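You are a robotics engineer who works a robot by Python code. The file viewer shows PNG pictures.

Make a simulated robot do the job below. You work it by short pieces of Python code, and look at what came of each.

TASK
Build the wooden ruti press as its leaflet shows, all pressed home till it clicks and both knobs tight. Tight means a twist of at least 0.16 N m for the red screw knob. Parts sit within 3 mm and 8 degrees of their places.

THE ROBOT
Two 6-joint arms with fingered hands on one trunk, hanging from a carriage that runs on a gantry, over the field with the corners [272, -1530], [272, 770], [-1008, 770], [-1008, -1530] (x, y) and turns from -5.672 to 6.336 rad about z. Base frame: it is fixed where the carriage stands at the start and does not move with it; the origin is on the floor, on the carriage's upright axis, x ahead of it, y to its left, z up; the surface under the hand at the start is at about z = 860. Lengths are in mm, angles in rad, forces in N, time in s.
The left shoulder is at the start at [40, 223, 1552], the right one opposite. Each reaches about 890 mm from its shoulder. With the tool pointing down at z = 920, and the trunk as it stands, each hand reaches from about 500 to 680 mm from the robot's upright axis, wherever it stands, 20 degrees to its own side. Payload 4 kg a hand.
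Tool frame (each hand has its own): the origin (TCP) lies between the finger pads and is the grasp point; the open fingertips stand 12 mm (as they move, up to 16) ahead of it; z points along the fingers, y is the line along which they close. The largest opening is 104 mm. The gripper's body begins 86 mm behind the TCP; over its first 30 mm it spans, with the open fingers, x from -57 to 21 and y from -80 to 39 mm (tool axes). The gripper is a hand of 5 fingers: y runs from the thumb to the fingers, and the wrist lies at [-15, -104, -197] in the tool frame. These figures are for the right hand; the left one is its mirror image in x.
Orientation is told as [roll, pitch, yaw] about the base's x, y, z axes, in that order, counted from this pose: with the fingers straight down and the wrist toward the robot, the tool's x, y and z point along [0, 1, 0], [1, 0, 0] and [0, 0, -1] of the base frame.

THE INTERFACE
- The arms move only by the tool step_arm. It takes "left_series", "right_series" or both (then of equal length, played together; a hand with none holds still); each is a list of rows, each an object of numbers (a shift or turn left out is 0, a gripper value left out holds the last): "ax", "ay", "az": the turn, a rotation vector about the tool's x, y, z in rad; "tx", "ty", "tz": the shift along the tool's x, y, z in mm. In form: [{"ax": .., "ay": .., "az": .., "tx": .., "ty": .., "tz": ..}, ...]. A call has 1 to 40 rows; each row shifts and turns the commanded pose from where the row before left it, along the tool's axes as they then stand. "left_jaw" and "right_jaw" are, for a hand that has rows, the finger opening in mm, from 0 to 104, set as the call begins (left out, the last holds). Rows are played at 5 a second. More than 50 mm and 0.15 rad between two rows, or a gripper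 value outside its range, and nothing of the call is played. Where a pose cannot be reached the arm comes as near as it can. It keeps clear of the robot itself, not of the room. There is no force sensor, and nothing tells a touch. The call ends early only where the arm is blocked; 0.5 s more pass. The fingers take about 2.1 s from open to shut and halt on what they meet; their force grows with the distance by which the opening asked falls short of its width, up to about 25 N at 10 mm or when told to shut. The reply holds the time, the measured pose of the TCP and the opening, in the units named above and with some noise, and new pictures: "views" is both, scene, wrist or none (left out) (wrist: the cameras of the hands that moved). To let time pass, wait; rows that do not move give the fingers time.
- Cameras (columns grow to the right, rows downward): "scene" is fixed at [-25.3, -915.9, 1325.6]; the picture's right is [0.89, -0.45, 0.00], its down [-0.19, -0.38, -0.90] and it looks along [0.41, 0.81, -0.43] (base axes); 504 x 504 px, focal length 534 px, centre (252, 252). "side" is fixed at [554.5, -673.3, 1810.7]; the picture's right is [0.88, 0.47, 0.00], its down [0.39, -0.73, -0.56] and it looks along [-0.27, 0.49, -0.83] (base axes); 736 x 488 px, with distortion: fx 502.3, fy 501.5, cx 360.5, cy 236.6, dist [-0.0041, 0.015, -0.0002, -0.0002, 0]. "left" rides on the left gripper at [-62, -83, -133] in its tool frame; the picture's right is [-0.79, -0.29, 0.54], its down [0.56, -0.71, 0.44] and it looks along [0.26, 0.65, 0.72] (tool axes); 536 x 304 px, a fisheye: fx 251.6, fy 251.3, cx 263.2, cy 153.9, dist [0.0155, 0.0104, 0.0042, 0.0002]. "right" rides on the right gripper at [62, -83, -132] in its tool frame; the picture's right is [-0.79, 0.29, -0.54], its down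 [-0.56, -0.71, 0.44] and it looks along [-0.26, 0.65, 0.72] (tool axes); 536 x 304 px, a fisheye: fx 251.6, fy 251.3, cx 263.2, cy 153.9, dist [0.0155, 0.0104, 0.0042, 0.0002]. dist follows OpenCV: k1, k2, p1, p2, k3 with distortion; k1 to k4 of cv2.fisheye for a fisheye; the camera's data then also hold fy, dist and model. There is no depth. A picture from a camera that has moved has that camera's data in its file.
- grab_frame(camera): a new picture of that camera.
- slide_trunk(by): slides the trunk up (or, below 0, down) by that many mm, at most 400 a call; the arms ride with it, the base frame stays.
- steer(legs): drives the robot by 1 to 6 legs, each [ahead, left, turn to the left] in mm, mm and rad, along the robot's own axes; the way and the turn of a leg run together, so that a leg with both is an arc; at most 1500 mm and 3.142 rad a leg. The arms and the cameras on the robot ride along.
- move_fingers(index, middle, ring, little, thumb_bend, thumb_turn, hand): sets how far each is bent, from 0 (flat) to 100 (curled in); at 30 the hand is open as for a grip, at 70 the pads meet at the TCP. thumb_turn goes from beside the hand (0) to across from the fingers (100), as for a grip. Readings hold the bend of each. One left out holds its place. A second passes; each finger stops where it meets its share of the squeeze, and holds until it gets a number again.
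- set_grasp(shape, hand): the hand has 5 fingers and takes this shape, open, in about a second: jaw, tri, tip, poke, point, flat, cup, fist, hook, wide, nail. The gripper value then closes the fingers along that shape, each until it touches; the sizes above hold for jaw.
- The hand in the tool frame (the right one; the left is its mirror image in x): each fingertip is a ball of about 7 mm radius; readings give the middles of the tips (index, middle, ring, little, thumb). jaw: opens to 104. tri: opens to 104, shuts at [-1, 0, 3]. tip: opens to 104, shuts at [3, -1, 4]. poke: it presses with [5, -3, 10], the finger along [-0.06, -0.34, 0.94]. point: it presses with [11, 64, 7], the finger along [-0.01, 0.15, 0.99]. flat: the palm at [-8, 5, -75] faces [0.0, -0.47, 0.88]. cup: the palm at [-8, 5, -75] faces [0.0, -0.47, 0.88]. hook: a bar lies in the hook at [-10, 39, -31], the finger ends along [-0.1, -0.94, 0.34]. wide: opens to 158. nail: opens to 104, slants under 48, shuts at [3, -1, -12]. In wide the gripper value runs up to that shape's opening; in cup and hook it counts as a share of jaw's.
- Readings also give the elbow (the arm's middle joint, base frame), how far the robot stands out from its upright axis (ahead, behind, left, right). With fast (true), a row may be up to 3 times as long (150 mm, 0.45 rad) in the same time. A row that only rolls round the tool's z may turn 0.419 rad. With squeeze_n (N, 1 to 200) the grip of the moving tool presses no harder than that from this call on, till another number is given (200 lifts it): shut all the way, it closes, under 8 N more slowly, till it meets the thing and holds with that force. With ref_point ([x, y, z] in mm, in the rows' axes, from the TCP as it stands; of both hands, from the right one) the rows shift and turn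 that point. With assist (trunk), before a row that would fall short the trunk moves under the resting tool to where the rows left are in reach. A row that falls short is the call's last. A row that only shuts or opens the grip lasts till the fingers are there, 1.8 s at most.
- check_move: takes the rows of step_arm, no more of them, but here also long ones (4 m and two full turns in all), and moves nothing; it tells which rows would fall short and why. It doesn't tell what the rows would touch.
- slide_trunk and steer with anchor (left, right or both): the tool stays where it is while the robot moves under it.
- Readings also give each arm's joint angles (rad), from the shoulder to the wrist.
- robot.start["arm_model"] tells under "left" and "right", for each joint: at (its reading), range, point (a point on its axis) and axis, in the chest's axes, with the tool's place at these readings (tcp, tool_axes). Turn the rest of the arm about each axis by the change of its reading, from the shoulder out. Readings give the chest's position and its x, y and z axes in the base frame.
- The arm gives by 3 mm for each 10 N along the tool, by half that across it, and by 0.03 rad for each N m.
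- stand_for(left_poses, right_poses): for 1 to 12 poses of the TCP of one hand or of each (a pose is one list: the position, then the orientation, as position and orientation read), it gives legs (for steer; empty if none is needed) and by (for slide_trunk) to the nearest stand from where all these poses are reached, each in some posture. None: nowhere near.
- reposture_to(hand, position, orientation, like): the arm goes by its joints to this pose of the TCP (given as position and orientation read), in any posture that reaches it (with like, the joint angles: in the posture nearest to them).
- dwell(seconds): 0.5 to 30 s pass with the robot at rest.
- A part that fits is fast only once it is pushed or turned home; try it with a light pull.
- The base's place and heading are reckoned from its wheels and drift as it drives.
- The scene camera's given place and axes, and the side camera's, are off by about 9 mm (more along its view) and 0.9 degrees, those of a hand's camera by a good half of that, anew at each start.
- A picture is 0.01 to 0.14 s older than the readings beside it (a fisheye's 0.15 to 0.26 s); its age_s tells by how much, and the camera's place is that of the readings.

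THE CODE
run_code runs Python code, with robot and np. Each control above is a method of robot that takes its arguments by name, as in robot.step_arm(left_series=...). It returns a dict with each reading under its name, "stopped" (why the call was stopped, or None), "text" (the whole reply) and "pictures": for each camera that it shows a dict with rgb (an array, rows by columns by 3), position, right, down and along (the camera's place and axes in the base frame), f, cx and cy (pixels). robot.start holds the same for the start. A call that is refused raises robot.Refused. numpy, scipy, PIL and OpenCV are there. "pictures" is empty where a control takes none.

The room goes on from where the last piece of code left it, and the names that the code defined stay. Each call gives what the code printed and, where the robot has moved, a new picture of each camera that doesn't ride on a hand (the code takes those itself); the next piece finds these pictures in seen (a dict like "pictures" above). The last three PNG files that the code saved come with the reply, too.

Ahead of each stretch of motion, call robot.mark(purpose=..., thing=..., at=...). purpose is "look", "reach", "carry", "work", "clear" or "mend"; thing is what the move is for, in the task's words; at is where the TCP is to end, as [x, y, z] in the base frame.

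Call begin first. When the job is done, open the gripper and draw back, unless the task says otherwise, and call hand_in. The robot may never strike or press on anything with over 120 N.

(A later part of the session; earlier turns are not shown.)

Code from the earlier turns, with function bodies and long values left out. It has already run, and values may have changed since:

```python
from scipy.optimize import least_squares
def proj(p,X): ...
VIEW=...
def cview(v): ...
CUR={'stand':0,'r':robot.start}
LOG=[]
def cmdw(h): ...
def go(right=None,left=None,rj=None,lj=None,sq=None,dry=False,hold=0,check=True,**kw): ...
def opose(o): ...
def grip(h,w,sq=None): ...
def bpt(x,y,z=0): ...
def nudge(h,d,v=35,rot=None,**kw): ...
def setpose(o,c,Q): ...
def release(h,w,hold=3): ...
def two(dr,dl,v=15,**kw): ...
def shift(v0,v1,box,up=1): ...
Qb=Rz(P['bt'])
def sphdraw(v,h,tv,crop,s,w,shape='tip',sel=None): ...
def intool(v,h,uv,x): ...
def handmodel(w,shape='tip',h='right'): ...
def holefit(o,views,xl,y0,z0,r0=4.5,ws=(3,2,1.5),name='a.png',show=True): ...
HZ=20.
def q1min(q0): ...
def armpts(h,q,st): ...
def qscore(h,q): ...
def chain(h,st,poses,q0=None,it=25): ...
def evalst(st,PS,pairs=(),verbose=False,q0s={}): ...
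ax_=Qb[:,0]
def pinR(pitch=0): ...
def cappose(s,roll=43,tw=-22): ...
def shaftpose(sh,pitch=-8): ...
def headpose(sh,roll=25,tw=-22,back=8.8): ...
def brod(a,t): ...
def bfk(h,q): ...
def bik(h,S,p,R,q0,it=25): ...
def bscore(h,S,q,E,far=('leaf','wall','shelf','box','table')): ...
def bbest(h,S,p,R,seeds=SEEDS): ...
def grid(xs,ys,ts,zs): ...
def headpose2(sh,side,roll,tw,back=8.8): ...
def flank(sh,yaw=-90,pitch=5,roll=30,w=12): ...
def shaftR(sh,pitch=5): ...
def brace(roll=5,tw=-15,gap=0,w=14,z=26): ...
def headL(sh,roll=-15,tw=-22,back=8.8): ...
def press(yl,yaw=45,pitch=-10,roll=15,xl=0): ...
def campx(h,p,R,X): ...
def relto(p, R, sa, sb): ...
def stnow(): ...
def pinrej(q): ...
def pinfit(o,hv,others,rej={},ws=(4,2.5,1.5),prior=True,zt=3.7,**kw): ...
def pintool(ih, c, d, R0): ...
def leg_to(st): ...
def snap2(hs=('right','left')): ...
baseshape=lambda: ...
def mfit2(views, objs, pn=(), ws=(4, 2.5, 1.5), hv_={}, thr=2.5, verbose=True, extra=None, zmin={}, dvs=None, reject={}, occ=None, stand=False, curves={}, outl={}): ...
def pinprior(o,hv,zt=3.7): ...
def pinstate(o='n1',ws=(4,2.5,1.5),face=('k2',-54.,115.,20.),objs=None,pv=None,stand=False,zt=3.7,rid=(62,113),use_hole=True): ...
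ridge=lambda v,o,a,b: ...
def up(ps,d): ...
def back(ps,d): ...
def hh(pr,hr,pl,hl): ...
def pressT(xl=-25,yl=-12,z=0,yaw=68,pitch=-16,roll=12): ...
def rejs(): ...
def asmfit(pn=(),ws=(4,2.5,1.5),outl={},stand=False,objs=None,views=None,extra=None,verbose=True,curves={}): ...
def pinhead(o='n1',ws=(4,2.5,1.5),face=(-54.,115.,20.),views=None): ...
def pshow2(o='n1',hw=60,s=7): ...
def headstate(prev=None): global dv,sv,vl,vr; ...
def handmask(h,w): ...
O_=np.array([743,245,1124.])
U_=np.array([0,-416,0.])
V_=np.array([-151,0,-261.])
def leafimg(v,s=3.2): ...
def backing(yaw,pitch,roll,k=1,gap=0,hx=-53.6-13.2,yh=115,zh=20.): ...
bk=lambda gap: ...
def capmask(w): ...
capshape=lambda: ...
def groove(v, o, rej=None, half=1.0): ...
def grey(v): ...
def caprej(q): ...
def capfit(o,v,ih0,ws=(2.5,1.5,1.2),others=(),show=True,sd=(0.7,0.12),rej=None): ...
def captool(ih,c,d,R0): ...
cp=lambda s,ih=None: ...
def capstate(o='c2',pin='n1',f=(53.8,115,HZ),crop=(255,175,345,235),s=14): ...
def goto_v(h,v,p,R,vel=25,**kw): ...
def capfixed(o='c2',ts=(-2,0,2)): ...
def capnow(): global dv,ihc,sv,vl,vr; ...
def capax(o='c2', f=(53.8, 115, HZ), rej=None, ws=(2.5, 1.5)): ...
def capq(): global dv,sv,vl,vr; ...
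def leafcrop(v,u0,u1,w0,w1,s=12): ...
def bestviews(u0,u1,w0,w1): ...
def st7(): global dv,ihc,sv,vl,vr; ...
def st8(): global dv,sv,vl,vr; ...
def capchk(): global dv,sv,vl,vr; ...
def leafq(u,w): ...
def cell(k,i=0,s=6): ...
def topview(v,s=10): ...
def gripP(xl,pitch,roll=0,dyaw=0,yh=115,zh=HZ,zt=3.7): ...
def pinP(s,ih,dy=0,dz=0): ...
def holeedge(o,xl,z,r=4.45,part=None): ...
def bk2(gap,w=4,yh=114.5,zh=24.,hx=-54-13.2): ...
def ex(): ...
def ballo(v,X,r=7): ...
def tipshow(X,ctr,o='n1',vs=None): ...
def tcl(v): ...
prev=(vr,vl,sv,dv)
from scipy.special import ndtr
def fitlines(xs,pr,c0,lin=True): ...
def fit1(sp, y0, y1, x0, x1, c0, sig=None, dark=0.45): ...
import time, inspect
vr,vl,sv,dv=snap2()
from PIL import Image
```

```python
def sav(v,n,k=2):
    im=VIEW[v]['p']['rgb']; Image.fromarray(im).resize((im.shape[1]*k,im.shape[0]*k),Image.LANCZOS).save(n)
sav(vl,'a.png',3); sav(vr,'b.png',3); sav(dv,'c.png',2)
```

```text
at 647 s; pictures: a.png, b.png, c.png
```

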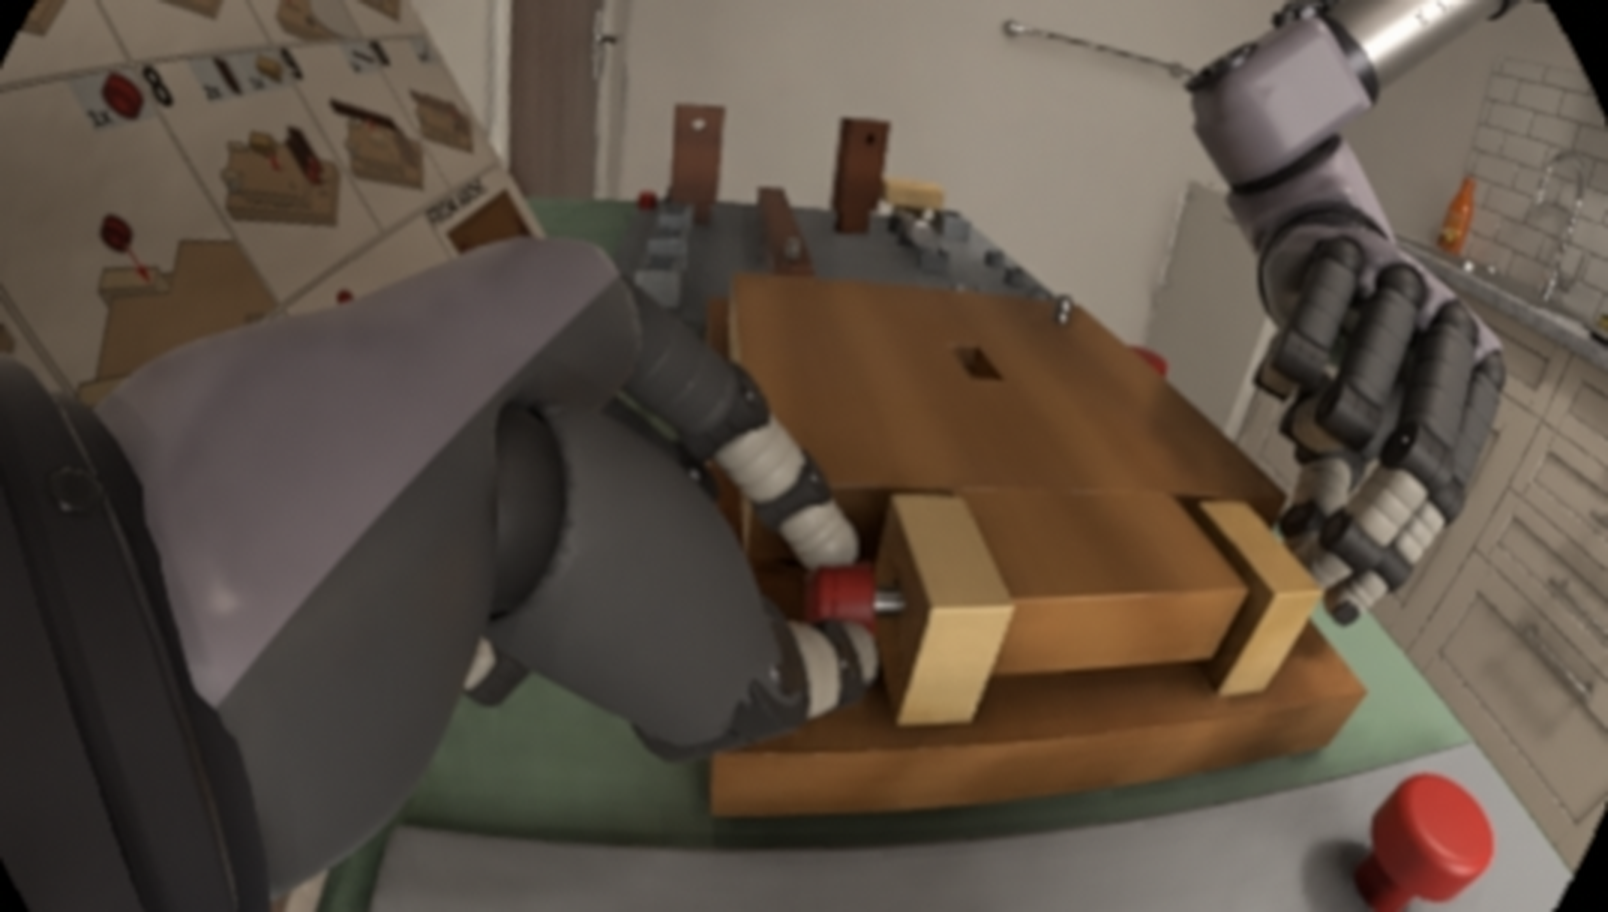

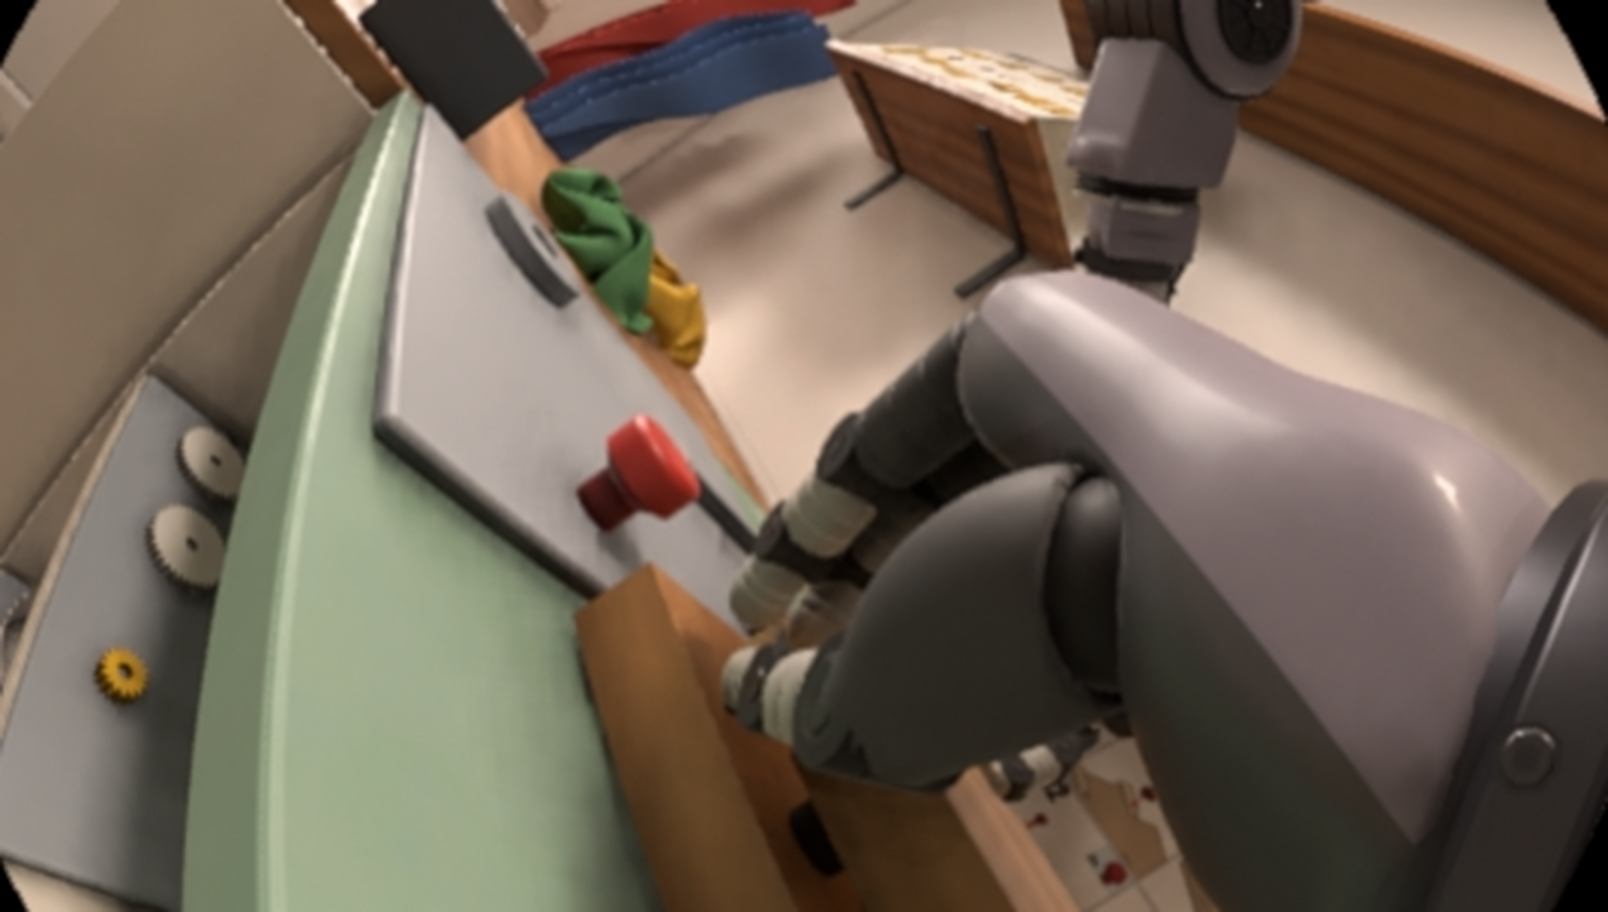

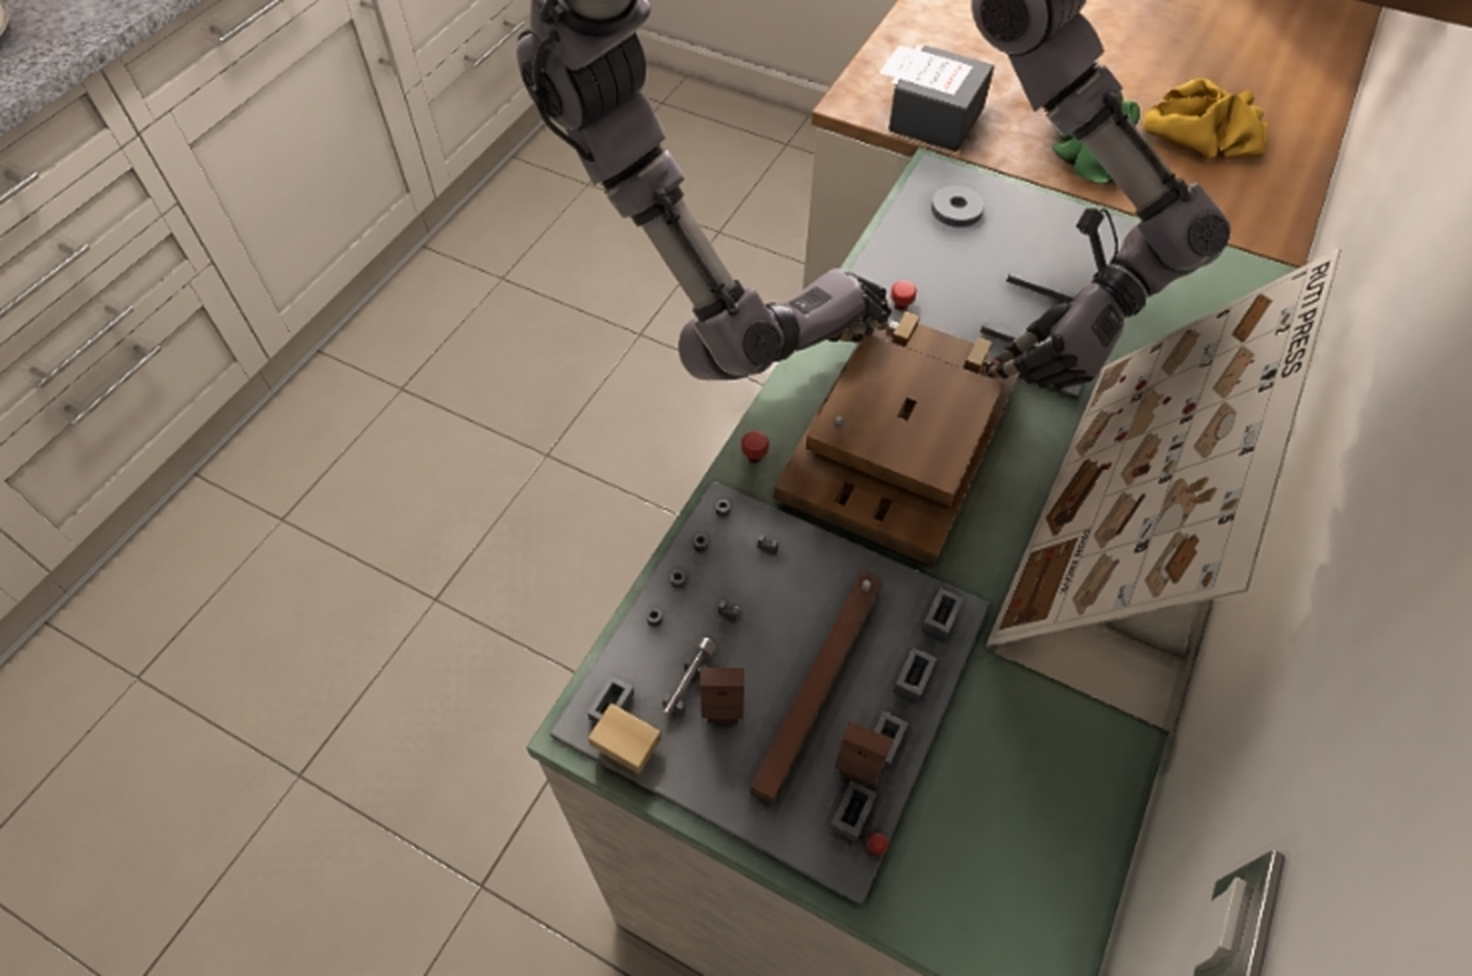

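```python
for i,l in enumerate(LOG[:163]):
    print(i,'%.0f'%l['clock'],'R',*np.round(l['right_position'],1),l['right_shape'],l['right_gripper_width'],'| L',*np.round(l['left_position']).astype(int),l['left_gripper_width'], 'STOP' if l['stopped'] else '')
```

```text
035 103.6 
28 46 R 481.6 -37.5 912.0 tri 0.0 | L 465 556 1035 103.6 
29 47 R 483.1 -37.7 906.7 tri 0.0 | L 465 555 1034 103.6 
30 48 R 479.2 -37.5 940.1 tri 0.0 | L 464 555 1036 103.6 
31 50 R 481.1 -170.7 938.7 tri 0.0 | L 466 423 1034 103.6 
32 54 R 709.7 -232.9 899.8 tri 29.8 | L 466 422 1034 103.6 
33 55 R 713.7 -233.8 880.8 tri 29.8 | L 466 422 1034 103.6 
34 57 R 713.4 -233.7 880.4 tri 10.8 | L 466 422 1034 103.6 
35 61 R 337.1 -36.3 912.1 tri 8.6 | L 465 422 1034 103.6 
36 62 R 339.7 -37.8 899.8 tri 8.5 | L 465 421 1035 103.6 
37 63 R 340.7 -38.9 913.6 tri 20.8 | L 466 421 1035 103.6 
38 64 R 338.0 -38.7 911.8 tri 4.1 | L 466 421 1035 103.6 
39 66 R 343.4 -40.2 908.3 tri 0.0 | L 466 422 1034 103.6 
40 67 R 340.6 -38.9 939.0 tri 0.0 | L 466 422 1035 103.6 
41 72 R 337.9 -36.3 940.2 tri 0.0 | L 327 584 1035 103.6 
42 73 R 337.8 -35.9 940.2 tip 97.1 | L 327 584 1035 103.6 
43 76 R 342.8 -33.3 923.4 tip 30.8 | L 327 584 1035 103.6 
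44 77 R 342.9 -34.3 901.3 tip 30.9 | L 327 584 1035 103.6 
45 78 R 342.5 -33.6 903.3 tip 22.2 | L 328 584 1035 103.6 
46 80 R 340.4 -47.4 909.1 tip 0.1 | L 327 584 1035 103.6 
47 81 R 340.9 -47.2 922.7 tip 0.1 | L 327 584 1035 103.6 
48 83 R 331.7 -53.7 922.8 tip 29.7 | L 327 584 1035 103.6 
49 87 R 383.3 -45.5 921.5 tip 29.7 | L 327 584 1035 103.6 
50 88 R 382.1 -47.0 902.3 tip 29.7 | L 327 584 1035 103.6 
51 90 R 384.5 -46.4 902.1 tip 13.5 | L 327 584 1035 103.6 
52 94 R 337.9 -44.4 918.2 tip 12.3 | L 327 584 1035 103.6 
53 95 R 342.9 -39.8 915.2 tip 4.2 | L 327 584 1035 103.6 
54 97 R 345.7 -38.5 927.1 tip 0.0 | L 327 584 1035 103.6 
55 103 R 332.7 -51.3 920.8 tip 27.7 | L 327 584 1035 103.6 
56 104 R 335.2 -51.2 899.1 tip 27.7 | L 327 584 1035 103.6 
57 106 R 335.0 -51.1 898.9 tip 14.0 | L 327 584 1035 103.6 
58 108 R 343.2 -39.5 907.4 tip 14.0 | L 327 584 1035 103.6 
59 109 R 342.2 -43.3 902.4 tip 13.5 | L 327 584 1035 103.6 
60 112 R 341.8 -42.4 902.6 tip 32.7 | L 327 584 1035 103.6 
61 114 R 365.6 -57.4 907.7 tip 33.0 | L 328 583 1035 103.6 
62 115 R 363.1 -56.3 940.3 tip 30.1 | L 327 584 1035 103.6 
63 118 R 300.2 -376.0 906.9 tip 25.7 | L 327 584 1035 103.6 
64 120 R 302.9 -376.6 883.3 tip 25.8 | L 327 584 1035 103.6 
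65 122 R 301.5 -376.7 882.2 tip 16.1 | L 327 584 1035 103.6 
66 124 R 297.1 -355.5 916.3 tip 10.5 | L 327 584 1035 103.6 
67 127 R 475.6 90.8 908.7 tip 7.7 | L 327 584 1035 103.6 
68 128 R 475.0 91.7 906.2 tip 8.0 | L 327 584 1035 103.6 
69 130 R 476.2 92.8 904.4 tip 23.5 | L 327 584 1035 103.6 
70 135 R 472.2 93.9 922.8 tip 28.5 | L 327 584 1035 103.6 
71 136 R 473.8 95.7 901.9 tip 28.6 | L 327 584 1035 103.6 
72 138 R 473.3 94.3 902.9 tip 13.0 | L 327 584 1035 103.6 
73 140 R 483.7 100.4 907.8 tip 13.5 | L 327 584 1035 103.6 
74 141 R 484.2 101.3 904.1 tip 13.5 | L 327 584 1035 103.6 
75 142 R 484.6 99.3 900.2 tip 13.5 | L 327 584 1035 103.6 
76 144 R 484.4 100.8 900.1 tip 31.1 | L 327 584 1035 103.6 
77 146 R 481.1 123.0 905.8 tip 31.1 | L 328 583 1035 103.6 
78 148 R 478.3 123.0 954.4 tip 29.5 | L 327 584 1035 103.6 
79 149 R 478.3 124.4 1033.9 tip 29.4 | L 328 584 1116 103.6 
80 151 R 331.9 247.5 1034.4 tip 29.4 | L 182 708 1115 103.6 
81 152 R 331.1 248.2 1034.3 tip 29.4 | L 181 708 1115 99.1 
82 156 R 341.1 335.6 914.1 tip 60.2 | L 348 513 917 59.2 
83 158 R 338.9 343.4 888.3 tip 62.0 | L 348 510 885 59.2 
84 159 R 338.9 346.9 886.7 tip 59.4 | L 349 507 886 61.3 
85 160 R 339.2 349.3 937.3 tip 61.5 | L 347 506 934 58.2 
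86 163 R 337.9 337.9 880.8 tip 61.5 | L 349 514 880 59.2 
87 164 R 337.4 350.1 879.4 tip 62.7 | L 348 504 879 63.4 
88 166 R 336.2 350.2 893.7 tip 62.1 | L 344 504 894 61.9 
89 167 R 336.2 349.9 940.6 tip 60.7 | L 345 504 940 59.3 
90 175 R 420.1 -47.6 940.3 tip 59.8 | L 428 106 940 58.9 
91 175 R 420.1 -47.6 940.3 tip 59.8 | L 428 106 940 58.9 
92 177 R 415.8 -48.5 900.4 tip 59.8 | L 426 103 898 58.8 
93 178 R 417.9 -52.8 897.1 tip 58.5 | L 425 109 897 58.1 
94 181 R 416.9 -53.8 897.7 tip 61.6 | L 425 114 898 61.4 
95 183 R 421.7 -28.3 905.6 tip 62.8 | L 431 91 905 61.6 
96 186 R 390.7 -427.2 981.4 tip 60.6 | L 343 190 1059 61.6 
97 187 R 390.5 -427.0 981.3 tri 92.6 | L 343 189 1059 61.6 
98 190 R 391.3 -426.1 919.0 tri 33.9 | L 343 189 1059 61.6 
99 192 R 390.2 -424.4 918.6 tri 13.3 | L 343 189 1059 61.6 
100 193 R 391.7 -428.1 1032.4 tri 11.9 | L 343 189 1059 61.6 
101 196 R 537.1 -117.2 1030.9 tri 11.9 | L 492 501 1058 61.6 
102 199 R 458.4 143.8 944.7 tri 11.5 | L 493 502 1059 61.6 
103 201 R 461.8 144.2 935.8 tri 12.5 | L 493 502 1059 61.6 
104 202 R 459.0 144.3 937.9 tri 12.5 | L 493 502 1060 61.6 
105 203 R 458.8 144.4 939.9 tri 12.5 | L 493 502 1060 61.6 
106 204 R 458.9 147.0 933.5 tri 11.8 | L 493 502 1060 61.6 
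107 206 R 460.4 144.9 913.0 tri 9.7 | L 493 502 1059 61.6 
108 207 R 459.6 145.3 908.9 tri 10.8 | L 493 502 1059 61.6 
109 208 R 455.6 146.0 914.5 tri 9.9 | L 491 500 1060 61.6 
110 209 R 459.0 146.9 909.7 tri 9.9 | L 491 500 1059 61.6 
111 211 R 457.6 145.8 909.6 tri 42.0 | L 491 502 1059 61.6 
112 212 R 456.9 141.2 966.2 tri 42.0 | L 491 502 1059 61.6 
113 214 R 458.2 -20.8 1012.8 tri 42.0 | L 441 511 1058 61.6 
114 216 R 575.4 -298.1 1013.1 tri 42.0 | L 558 233 1061 61.6 
115 219 R 649.8 -301.5 977.8 tri 42.0 | L 558 232 1061 61.6 
116 220 R 647.2 -298.1 910.4 tri 29.4 | L 558 232 1061 61.6 
117 222 R 647.0 -298.0 910.4 tri 11.8 | L 558 232 1061 61.6 
118 224 R 567.0 -250.1 1008.8 tri 11.6 | L 558 232 1061 61.6 
119 226 R 449.7 27.0 1010.1 tri 12.0 | L 440 510 1060 61.6 
120 229 R 365.2 144.9 941.2 tri 11.0 | L 440 508 1058 61.6 
121 229 R 363.6 147.7 940.1 tri 11.0 | L 440 508 1058 61.6 
122 231 R 364.8 149.4 932.2 tri 11.0 | L 440 508 1058 61.6 
123 232 R 366.5 147.8 911.5 tri 10.5 | L 440 508 1058 61.6 
124 234 R 364.7 147.8 913.0 tri 9.6 | L 440 507 1058 61.6 
125 235 R 364.5 148.3 912.9 tri 40.1 | L 440 508 1058 61.6 
126 239 R 515.4 173.3 900.2 tri 40.5 | L 493 420 894 12.2 
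127 240 R 514.5 180.4 898.5 tri 39.7 | L 495 416 893 14.3 
128 242 R 515.1 180.4 914.4 tri 38.8 | L 495 418 907 11.4 
129 244 R 513.3 176.1 897.9 tri 37.9 | L 496 419 896 14.7 
130 245 R 510.0 173.4 898.7 tri 30.2 | L 483 419 896 2.2 
131 247 R 509.3 180.2 897.7 tri 29.0 | L 484 414 894 3.9 
132 248 R 507.9 180.1 909.7 tri 29.6 | L 485 418 908 2.1 
133 250 R 513.2 180.9 954.0 tri 29.5 | L 482 418 948 3.1 
134 253 R 509.9 171.6 898.5 tri 29.1 | L 488 419 894 2.7 
135 255 R 534.0 180.3 903.0 tri 43.6 | L 495 422 896 1.2 
136 258 R 543.8 188.6 910.6 tri 45.1 | L 490 422 890 2.5 
137 259 R 538.7 194.8 922.5 tri 43.3 | L 495 419 907 3.1 
138 262 R 537.8 173.5 914.4 tri 44.1 | L 494 426 898 6.0 
139 264 R 506.1 174.3 942.5 tri 44.1 | L 494 426 898 6.0 
140 265 R 506.1 174.3 942.4 tip 97.0 | L 494 425 898 6.0 
141 268 R 499.0 178.1 898.5 tip 11.1 | L 492 420 896 6.0 
142 270 R 498.2 181.3 898.4 tip 14.6 | L 491 419 895 5.0 
143 271 R 500.1 182.8 914.1 tip 11.2 | L 492 417 910 4.0 
144 273 R 498.5 180.9 959.2 tip 10.4 | L 492 418 953 4.5 
145 276 R 500.4 193.8 898.0 tip 12.1 | L 497 438 894 4.8 
146 277 R 500.2 193.9 897.9 tip 12.5 | L 508 436 879 14.0 
147 279 R 497.7 198.0 897.9 tip 12.8 | L 508 433 877 17.4 
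148 280 R 497.0 197.4 912.3 tip 13.1 | L 507 430 890 13.1 
149 282 R 496.6 197.1 946.7 tip 11.0 | L 506 431 929 14.1 
150 283 R 495.0 201.5 951.7 tip 12.2 | L 507 436 939 14.1 
151 285 R 395.1 -61.9 952.8 tip 11.4 | L 402 173 939 14.2 
152 286 R 398.5 -68.6 941.1 tip 12.1 | L 403 166 927 14.2 
153 288 R 398.6 -69.9 931.9 tip 13.2 | L 401 167 919 14.2 
154 289 R 398.9 -66.8 915.7 tip 11.4 | L 402 168 901 14.1 
155 291 R 399.7 -67.2 912.7 tip 14.1 | L 404 166 898 14.3 
156 292 R 398.3 -68.5 912.9 tip 11.9 | L 403 169 898 14.2 
157 294 R 397.7 -69.7 912.4 tip 12.7 | L 404 170 899 17.6 
158 296 R 395.0 -67.7 913.1 tip 11.9 | L 403 171 899 14.5 
159 298 R 397.3 -69.3 913.2 tip 12.5 | L 404 171 899 16.5 
160 299 R 397.3 -69.1 913.2 tip 12.5 | L 404 169 899 15.3 
161 302 R 342.6 -206.0 938.9 tip 12.5 | L 390 192 964 16.8 
162 303 R 342.6 -205.8 938.9 tri 101.1 | L 391 192 964 16.8
at 647 s; pictures: none, as the robot has not moved
```

```python
res=[]
for v in VIEW:
    try:
        cam=cview(v); X=O_+0.5*U_+0.5*V_; uv=proj(cam,np.array([O_+a*U_+b*V_ for a in (0.1,.5,.9) for b in (0.1,.5,.9)])); h,w=cam['rgb'].shape[:2]
        ins=((uv[:,0]>0)&(uv[:,0]<w)&(uv[:,1]>0)&(uv[:,1]<h)).sum(); d=X-cam['position']; n=np.cross(U_,V_); n/=np.linalg.norm(n)
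        if d@cam['along']>0: res.append((ins,round(cam['f']/np.linalg.norm(d)*abs(d@n/np.linalg.norm(d))**.5,2),v))
    except Exception as e: pass
print(sorted([r for r in res if r[0]>=8],key=lambda r:-r[1])[:25])
print(sorted([r for r in res if 4<=r[0]<8],key=lambda r:-r[1])[:25])
```

```text
[(np.int64(8), np.float64(0.75), 'R107'), (np.int64(8), np.float64(0.73), 'R121'), (np.int64(8), np.float64(0.71), 'R81'), (np.int64(8), np.float64(0.7), 'R80'), (np.int64(8), np.float64(0.7), 'R82'), (np.int64(8), np.float64(0.7), 'R83'), (np.int64(8), np.float64(0.7), 'R84'), (np.int64(8), np.float64(0.7), 'R88'), (np.int64(8), np.float64(0.56), 'R6'), (np.int64(8), np.float64(0.56), 'R7'), (np.int64(8), np.float64(0.56), 'R8'), (np.int64(8), np.float64(0.56), 'R9'), (np.int64(8), np.float64(0.56), 'R10'), (np.int64(8), np.float64(0.56), 'R11'), (np.int64(8), np.float64(0.56), 'R12'), (np.int64(8), np.float64(0.56), 'R13'), (np.int64(8), np.float64(0.55), 'R21'), (np.int64(8), np.float64(0.55), 'R22'), (np.int64(9), np.float64(0.5), 'R33'), (np.int64(9), np.float64(0.49), 'R31'), (np.int64(9), np.float64(0.49), 'R32'), (np.int64(8), np.float64(0.47), 'L171'), (np.int64(8), np.float64(0.47), 'L172'), (np.int64(8), np.float64(0.47), 'L173'), (np.int64(8), np.float64(0.47), 'L174')]
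[(np.int64(6), np.float64(0.8), 'R109'), (np.int64(5), np.float64(0.79), 'R97'), (np.int64(6), np.float64(0.79), 'R103'), (np.int64(7), np.float64(0.79), 'R115'), (np.int64(5), np.float64(0.78), 'R101'), (np.int64(6), np.float64(0.77), 'R105'), (np.int64(5), np.float64(0.77), 'R117'), (np.int64(6), np.float64(0.76), 'R45'), (np.int64(6), np.float64(0.76), 'R46'), (np.int64(6), np.float64(0.76), 'R99'), (np.int64(7), np.float64(0.75), 'R111'), (np.int64(7), np.float64(0.75), 'R113'), (np.int64(5), np.float64(0.75), 'R119'), (np.int64(4), np.float64(0.74), 'L76'), (np.int64(4), np.float64(0.74), 'R123'), (np.int64(4), np.float64(0.74), 'R125'), (np.int64(4), np.float64(0.73), 'R75'), (np.int64(6), np.float64(0.72), 'R127'), (np.int64(4), np.float64(0.71), 'R67'), (np.int64(5), np.float64(0.71), 'L68'), (np.int64(4), np.float64(0.71), 'L70'), (np.int64(4), np.float64(0.71), 'L72'), (np.int64(4), np.float64(0.71), 'L74'), (np.int64(7), np.float64(0.71), 'R129'), (np.int64(7), np.float64(0.7), 'R85')]
at 647 s; pictures: none, as the robot has not moved
```

```python
def gam(im,g=0.7):
    im=im.astype(float); im=im/np.percentile(im,99); return (np.clip(im,0,1)**g*255).astype(np.uint8)
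Image.fromarray(gam(leafimg('R107',3.6))).save('a.png'); Image.fromarray(gam(leafimg('R81',3.6))).save('b.png'); Image.fromarray(gam(leafimg(vl,3.6))).save('c.png')
```

```text
at 647 s; pictures: a.png, b.png, c.png
```

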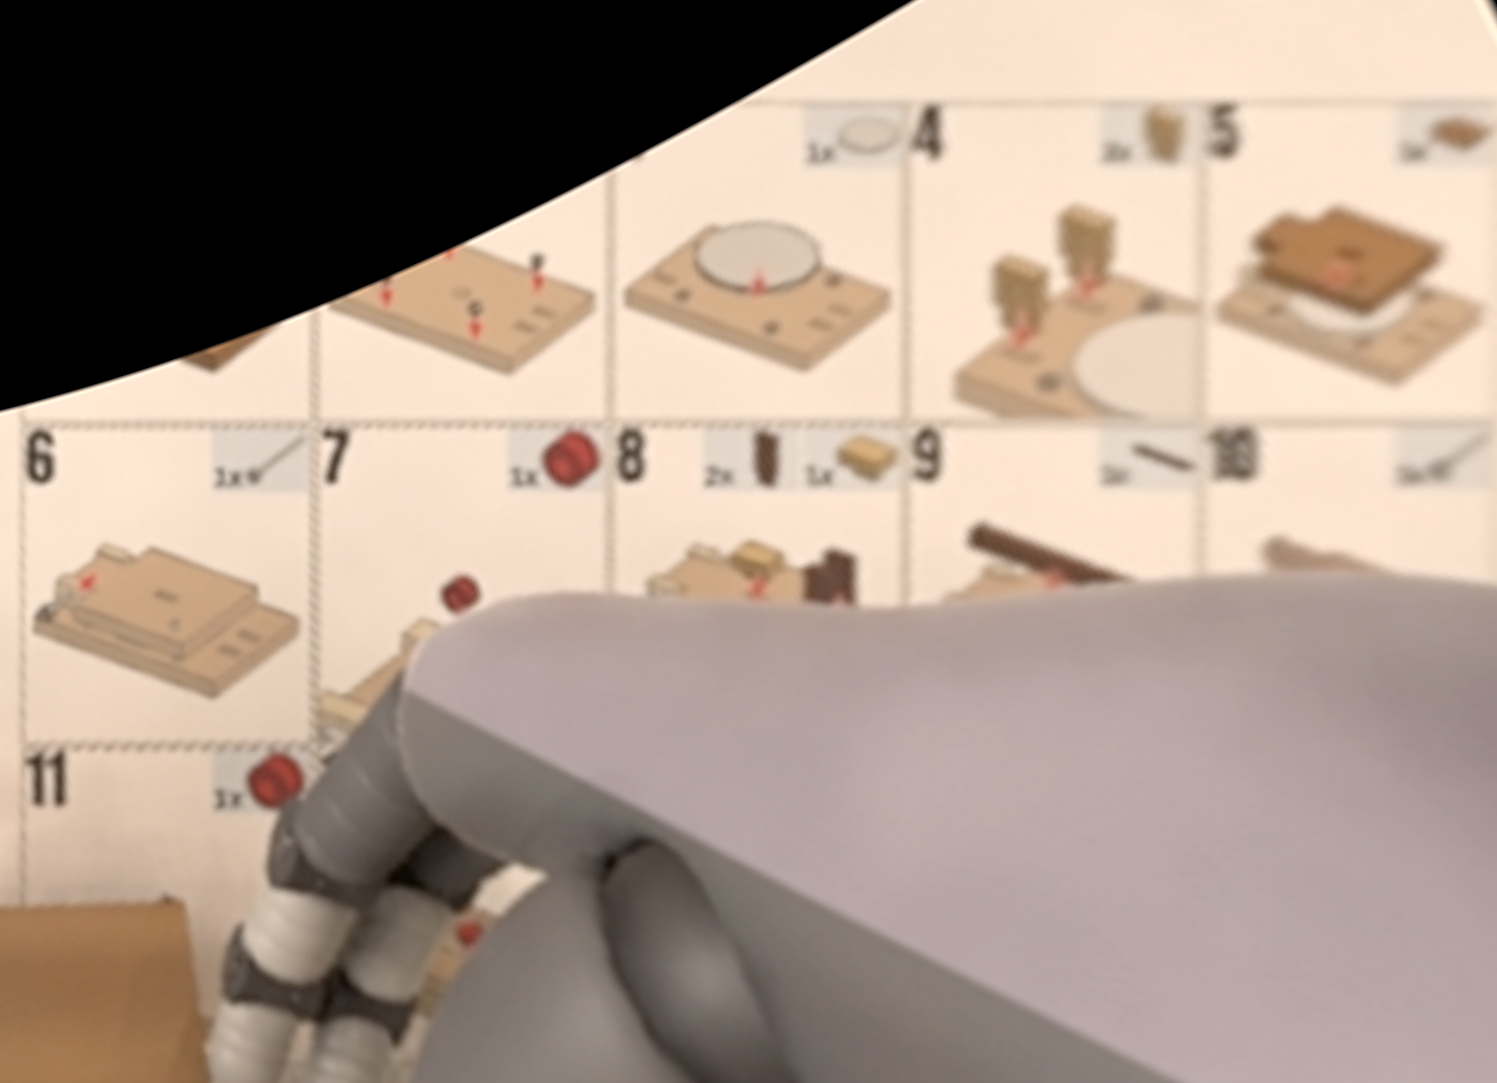

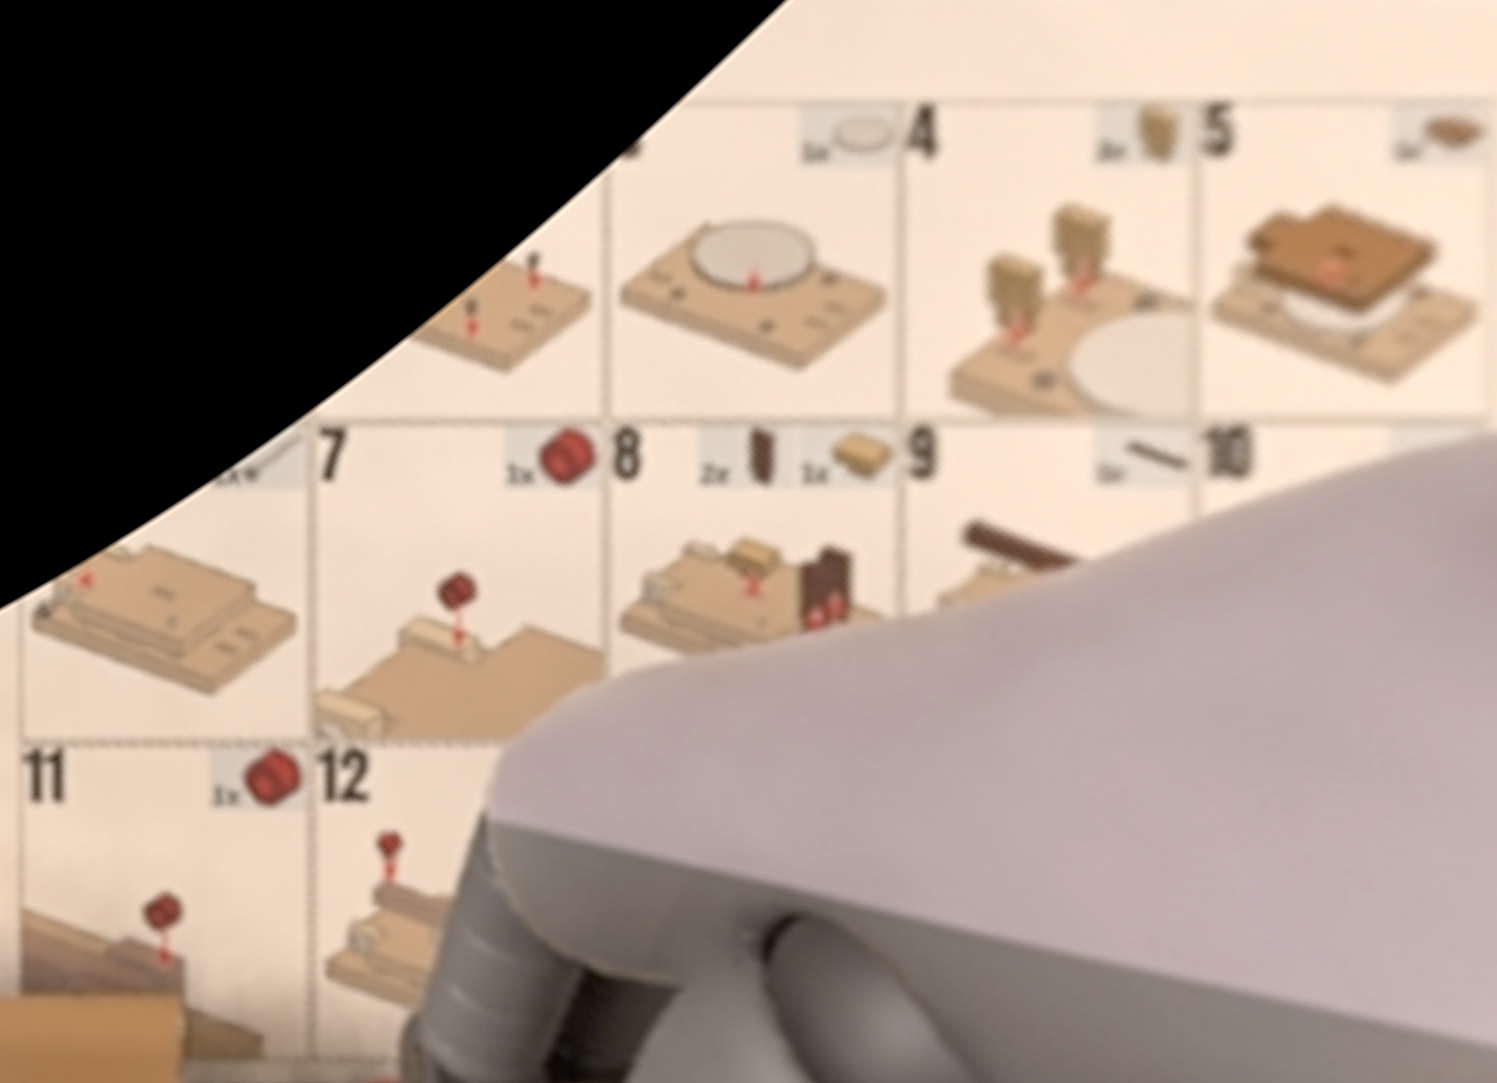

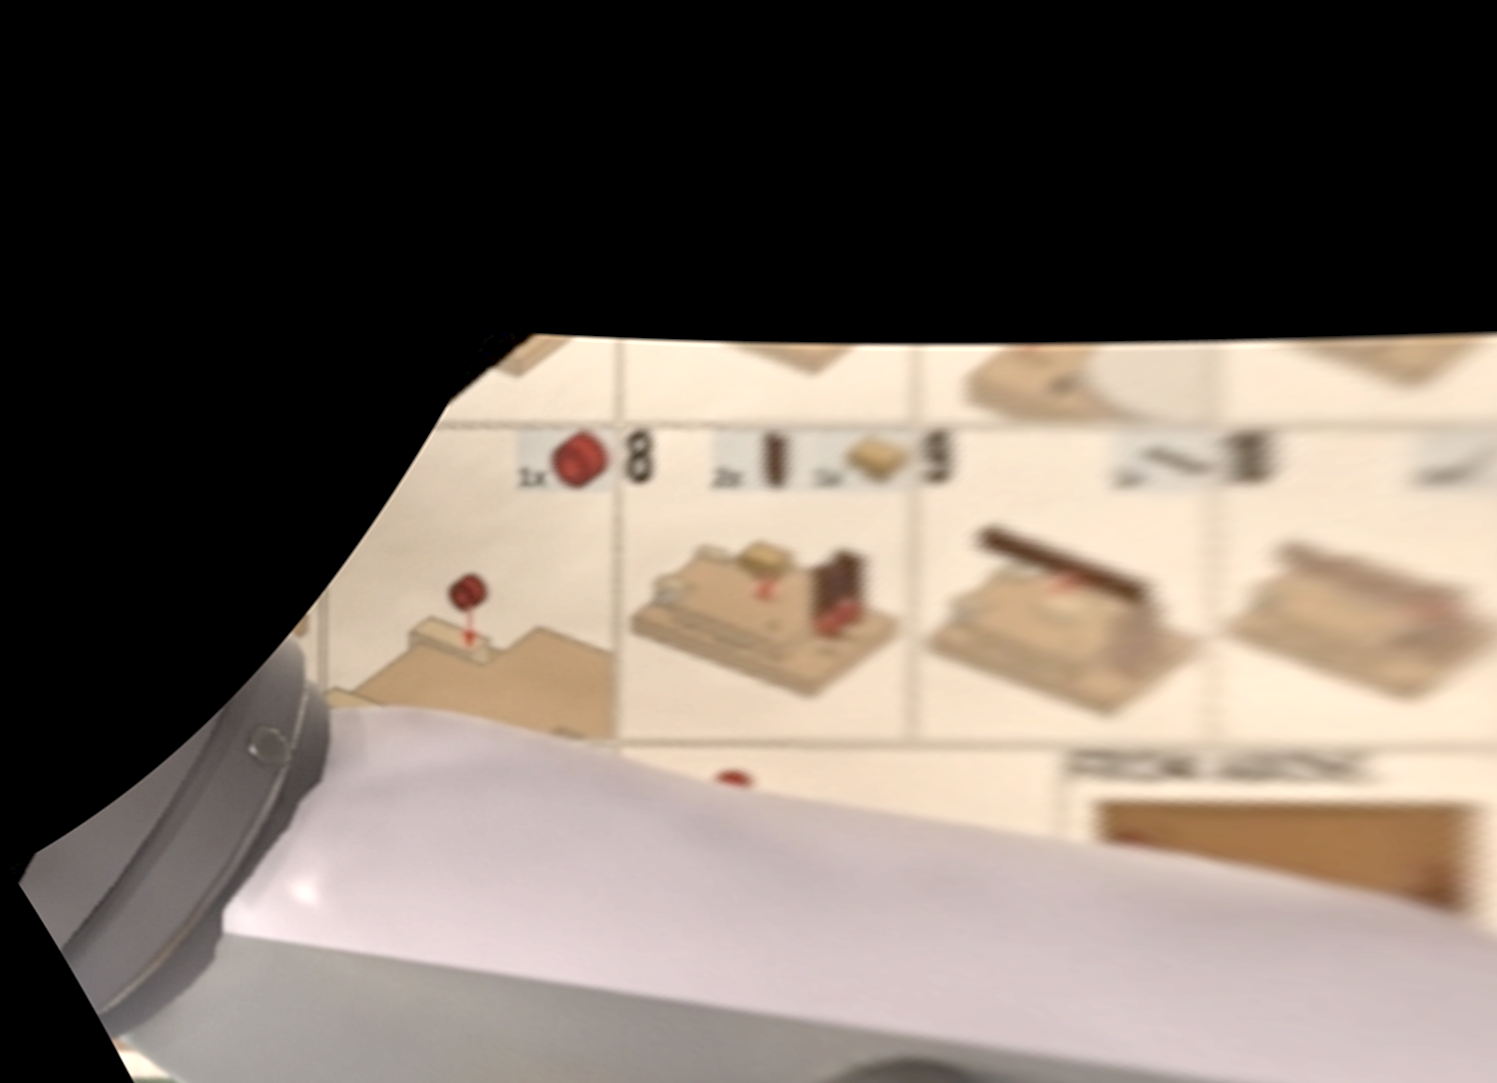

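```python
for i,l in enumerate(LOG[:32]):
    print(i,'%.0f'%l['clock'],'R',*np.round(l['right_position'],1),l['right_shape'],l['right_gripper_width'],np.round(l['right_orientation'],2))
import os,glob
print(os.getcwd(),sorted(glob.glob('*'))[:100])
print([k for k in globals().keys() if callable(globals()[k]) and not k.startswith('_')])
import linecache
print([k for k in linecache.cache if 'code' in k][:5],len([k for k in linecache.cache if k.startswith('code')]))
```

```text
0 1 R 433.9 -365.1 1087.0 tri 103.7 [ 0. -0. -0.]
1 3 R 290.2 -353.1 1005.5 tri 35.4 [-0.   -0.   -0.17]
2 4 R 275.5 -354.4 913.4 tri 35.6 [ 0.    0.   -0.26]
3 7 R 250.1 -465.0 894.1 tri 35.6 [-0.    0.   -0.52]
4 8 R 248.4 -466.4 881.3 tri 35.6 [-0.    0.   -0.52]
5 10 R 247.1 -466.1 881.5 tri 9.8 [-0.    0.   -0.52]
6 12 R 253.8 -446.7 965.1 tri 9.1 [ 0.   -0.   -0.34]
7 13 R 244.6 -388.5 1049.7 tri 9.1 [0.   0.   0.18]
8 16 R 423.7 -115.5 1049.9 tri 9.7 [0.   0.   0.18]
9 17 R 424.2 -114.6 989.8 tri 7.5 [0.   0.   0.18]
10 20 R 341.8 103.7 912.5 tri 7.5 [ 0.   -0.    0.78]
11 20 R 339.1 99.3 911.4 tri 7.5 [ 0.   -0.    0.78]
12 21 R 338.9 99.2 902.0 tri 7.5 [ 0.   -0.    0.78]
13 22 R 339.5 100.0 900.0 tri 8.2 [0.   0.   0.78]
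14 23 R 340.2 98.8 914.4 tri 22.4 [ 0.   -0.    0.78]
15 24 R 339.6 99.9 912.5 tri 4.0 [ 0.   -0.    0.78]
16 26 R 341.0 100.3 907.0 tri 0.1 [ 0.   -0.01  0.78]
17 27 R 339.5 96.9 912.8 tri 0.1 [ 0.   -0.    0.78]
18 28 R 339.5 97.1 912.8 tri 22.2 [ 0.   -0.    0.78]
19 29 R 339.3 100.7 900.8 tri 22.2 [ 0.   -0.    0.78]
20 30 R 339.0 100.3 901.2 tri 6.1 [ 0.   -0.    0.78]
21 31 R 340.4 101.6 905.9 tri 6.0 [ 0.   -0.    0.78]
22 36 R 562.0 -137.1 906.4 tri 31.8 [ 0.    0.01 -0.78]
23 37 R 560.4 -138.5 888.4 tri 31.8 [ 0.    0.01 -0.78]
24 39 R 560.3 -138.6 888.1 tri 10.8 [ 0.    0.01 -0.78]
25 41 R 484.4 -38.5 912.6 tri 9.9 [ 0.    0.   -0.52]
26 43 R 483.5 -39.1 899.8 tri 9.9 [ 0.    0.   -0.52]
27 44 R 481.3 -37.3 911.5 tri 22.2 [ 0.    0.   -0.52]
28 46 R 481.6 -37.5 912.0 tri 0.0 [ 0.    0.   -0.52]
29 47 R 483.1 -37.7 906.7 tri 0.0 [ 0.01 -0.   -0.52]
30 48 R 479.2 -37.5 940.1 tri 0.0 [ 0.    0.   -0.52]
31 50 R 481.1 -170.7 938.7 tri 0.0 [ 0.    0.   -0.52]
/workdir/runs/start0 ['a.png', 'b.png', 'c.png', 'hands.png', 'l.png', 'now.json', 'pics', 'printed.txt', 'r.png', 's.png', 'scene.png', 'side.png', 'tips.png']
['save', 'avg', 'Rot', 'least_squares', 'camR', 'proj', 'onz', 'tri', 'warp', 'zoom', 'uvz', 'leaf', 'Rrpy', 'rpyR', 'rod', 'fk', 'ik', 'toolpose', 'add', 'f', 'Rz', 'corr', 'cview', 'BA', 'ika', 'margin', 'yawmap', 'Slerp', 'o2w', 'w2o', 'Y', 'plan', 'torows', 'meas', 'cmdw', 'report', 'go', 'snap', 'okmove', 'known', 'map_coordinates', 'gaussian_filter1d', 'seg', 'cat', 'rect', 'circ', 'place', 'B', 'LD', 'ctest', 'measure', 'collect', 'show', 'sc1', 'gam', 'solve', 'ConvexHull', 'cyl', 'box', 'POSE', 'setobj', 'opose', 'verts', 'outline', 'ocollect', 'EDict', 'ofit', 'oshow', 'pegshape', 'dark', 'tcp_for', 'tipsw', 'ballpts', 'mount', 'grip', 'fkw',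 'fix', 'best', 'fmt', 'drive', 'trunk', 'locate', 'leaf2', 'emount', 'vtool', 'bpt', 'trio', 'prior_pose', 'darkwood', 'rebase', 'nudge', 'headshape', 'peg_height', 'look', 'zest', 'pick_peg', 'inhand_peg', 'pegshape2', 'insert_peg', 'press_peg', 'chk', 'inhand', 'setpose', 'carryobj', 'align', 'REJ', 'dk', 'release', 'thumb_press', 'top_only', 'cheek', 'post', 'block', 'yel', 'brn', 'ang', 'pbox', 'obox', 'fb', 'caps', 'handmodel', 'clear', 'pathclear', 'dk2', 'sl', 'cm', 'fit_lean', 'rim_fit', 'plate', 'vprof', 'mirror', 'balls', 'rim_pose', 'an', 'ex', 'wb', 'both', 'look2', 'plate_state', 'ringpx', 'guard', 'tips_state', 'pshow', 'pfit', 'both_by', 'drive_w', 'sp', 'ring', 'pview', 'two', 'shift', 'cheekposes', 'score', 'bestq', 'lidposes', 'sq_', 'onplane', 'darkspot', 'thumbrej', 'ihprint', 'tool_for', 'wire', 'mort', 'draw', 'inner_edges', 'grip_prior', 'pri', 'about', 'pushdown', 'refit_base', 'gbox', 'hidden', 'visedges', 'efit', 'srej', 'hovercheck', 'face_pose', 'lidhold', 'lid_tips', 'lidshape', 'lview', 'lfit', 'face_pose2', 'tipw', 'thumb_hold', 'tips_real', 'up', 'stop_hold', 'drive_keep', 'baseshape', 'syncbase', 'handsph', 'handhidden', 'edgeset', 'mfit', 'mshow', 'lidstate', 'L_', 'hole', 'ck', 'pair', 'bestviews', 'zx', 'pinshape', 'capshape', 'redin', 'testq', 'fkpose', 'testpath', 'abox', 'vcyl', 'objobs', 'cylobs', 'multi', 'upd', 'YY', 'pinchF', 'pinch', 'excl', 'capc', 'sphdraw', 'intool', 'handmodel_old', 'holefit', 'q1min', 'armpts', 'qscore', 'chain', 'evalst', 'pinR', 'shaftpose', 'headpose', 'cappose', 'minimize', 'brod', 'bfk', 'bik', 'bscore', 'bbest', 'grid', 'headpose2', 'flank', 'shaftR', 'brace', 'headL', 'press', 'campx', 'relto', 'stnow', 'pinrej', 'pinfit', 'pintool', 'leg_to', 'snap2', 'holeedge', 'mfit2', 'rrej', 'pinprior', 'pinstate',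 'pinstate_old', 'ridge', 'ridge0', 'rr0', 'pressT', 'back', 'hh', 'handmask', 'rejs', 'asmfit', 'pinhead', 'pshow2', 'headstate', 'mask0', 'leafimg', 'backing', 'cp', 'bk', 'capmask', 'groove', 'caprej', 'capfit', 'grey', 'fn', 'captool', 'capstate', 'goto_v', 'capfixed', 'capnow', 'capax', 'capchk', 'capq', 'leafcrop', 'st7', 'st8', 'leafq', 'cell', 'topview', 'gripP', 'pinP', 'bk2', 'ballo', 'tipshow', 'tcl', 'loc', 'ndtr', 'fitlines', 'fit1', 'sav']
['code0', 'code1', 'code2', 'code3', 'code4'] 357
at 647 s; pictures: none, as the robot has not moved
```

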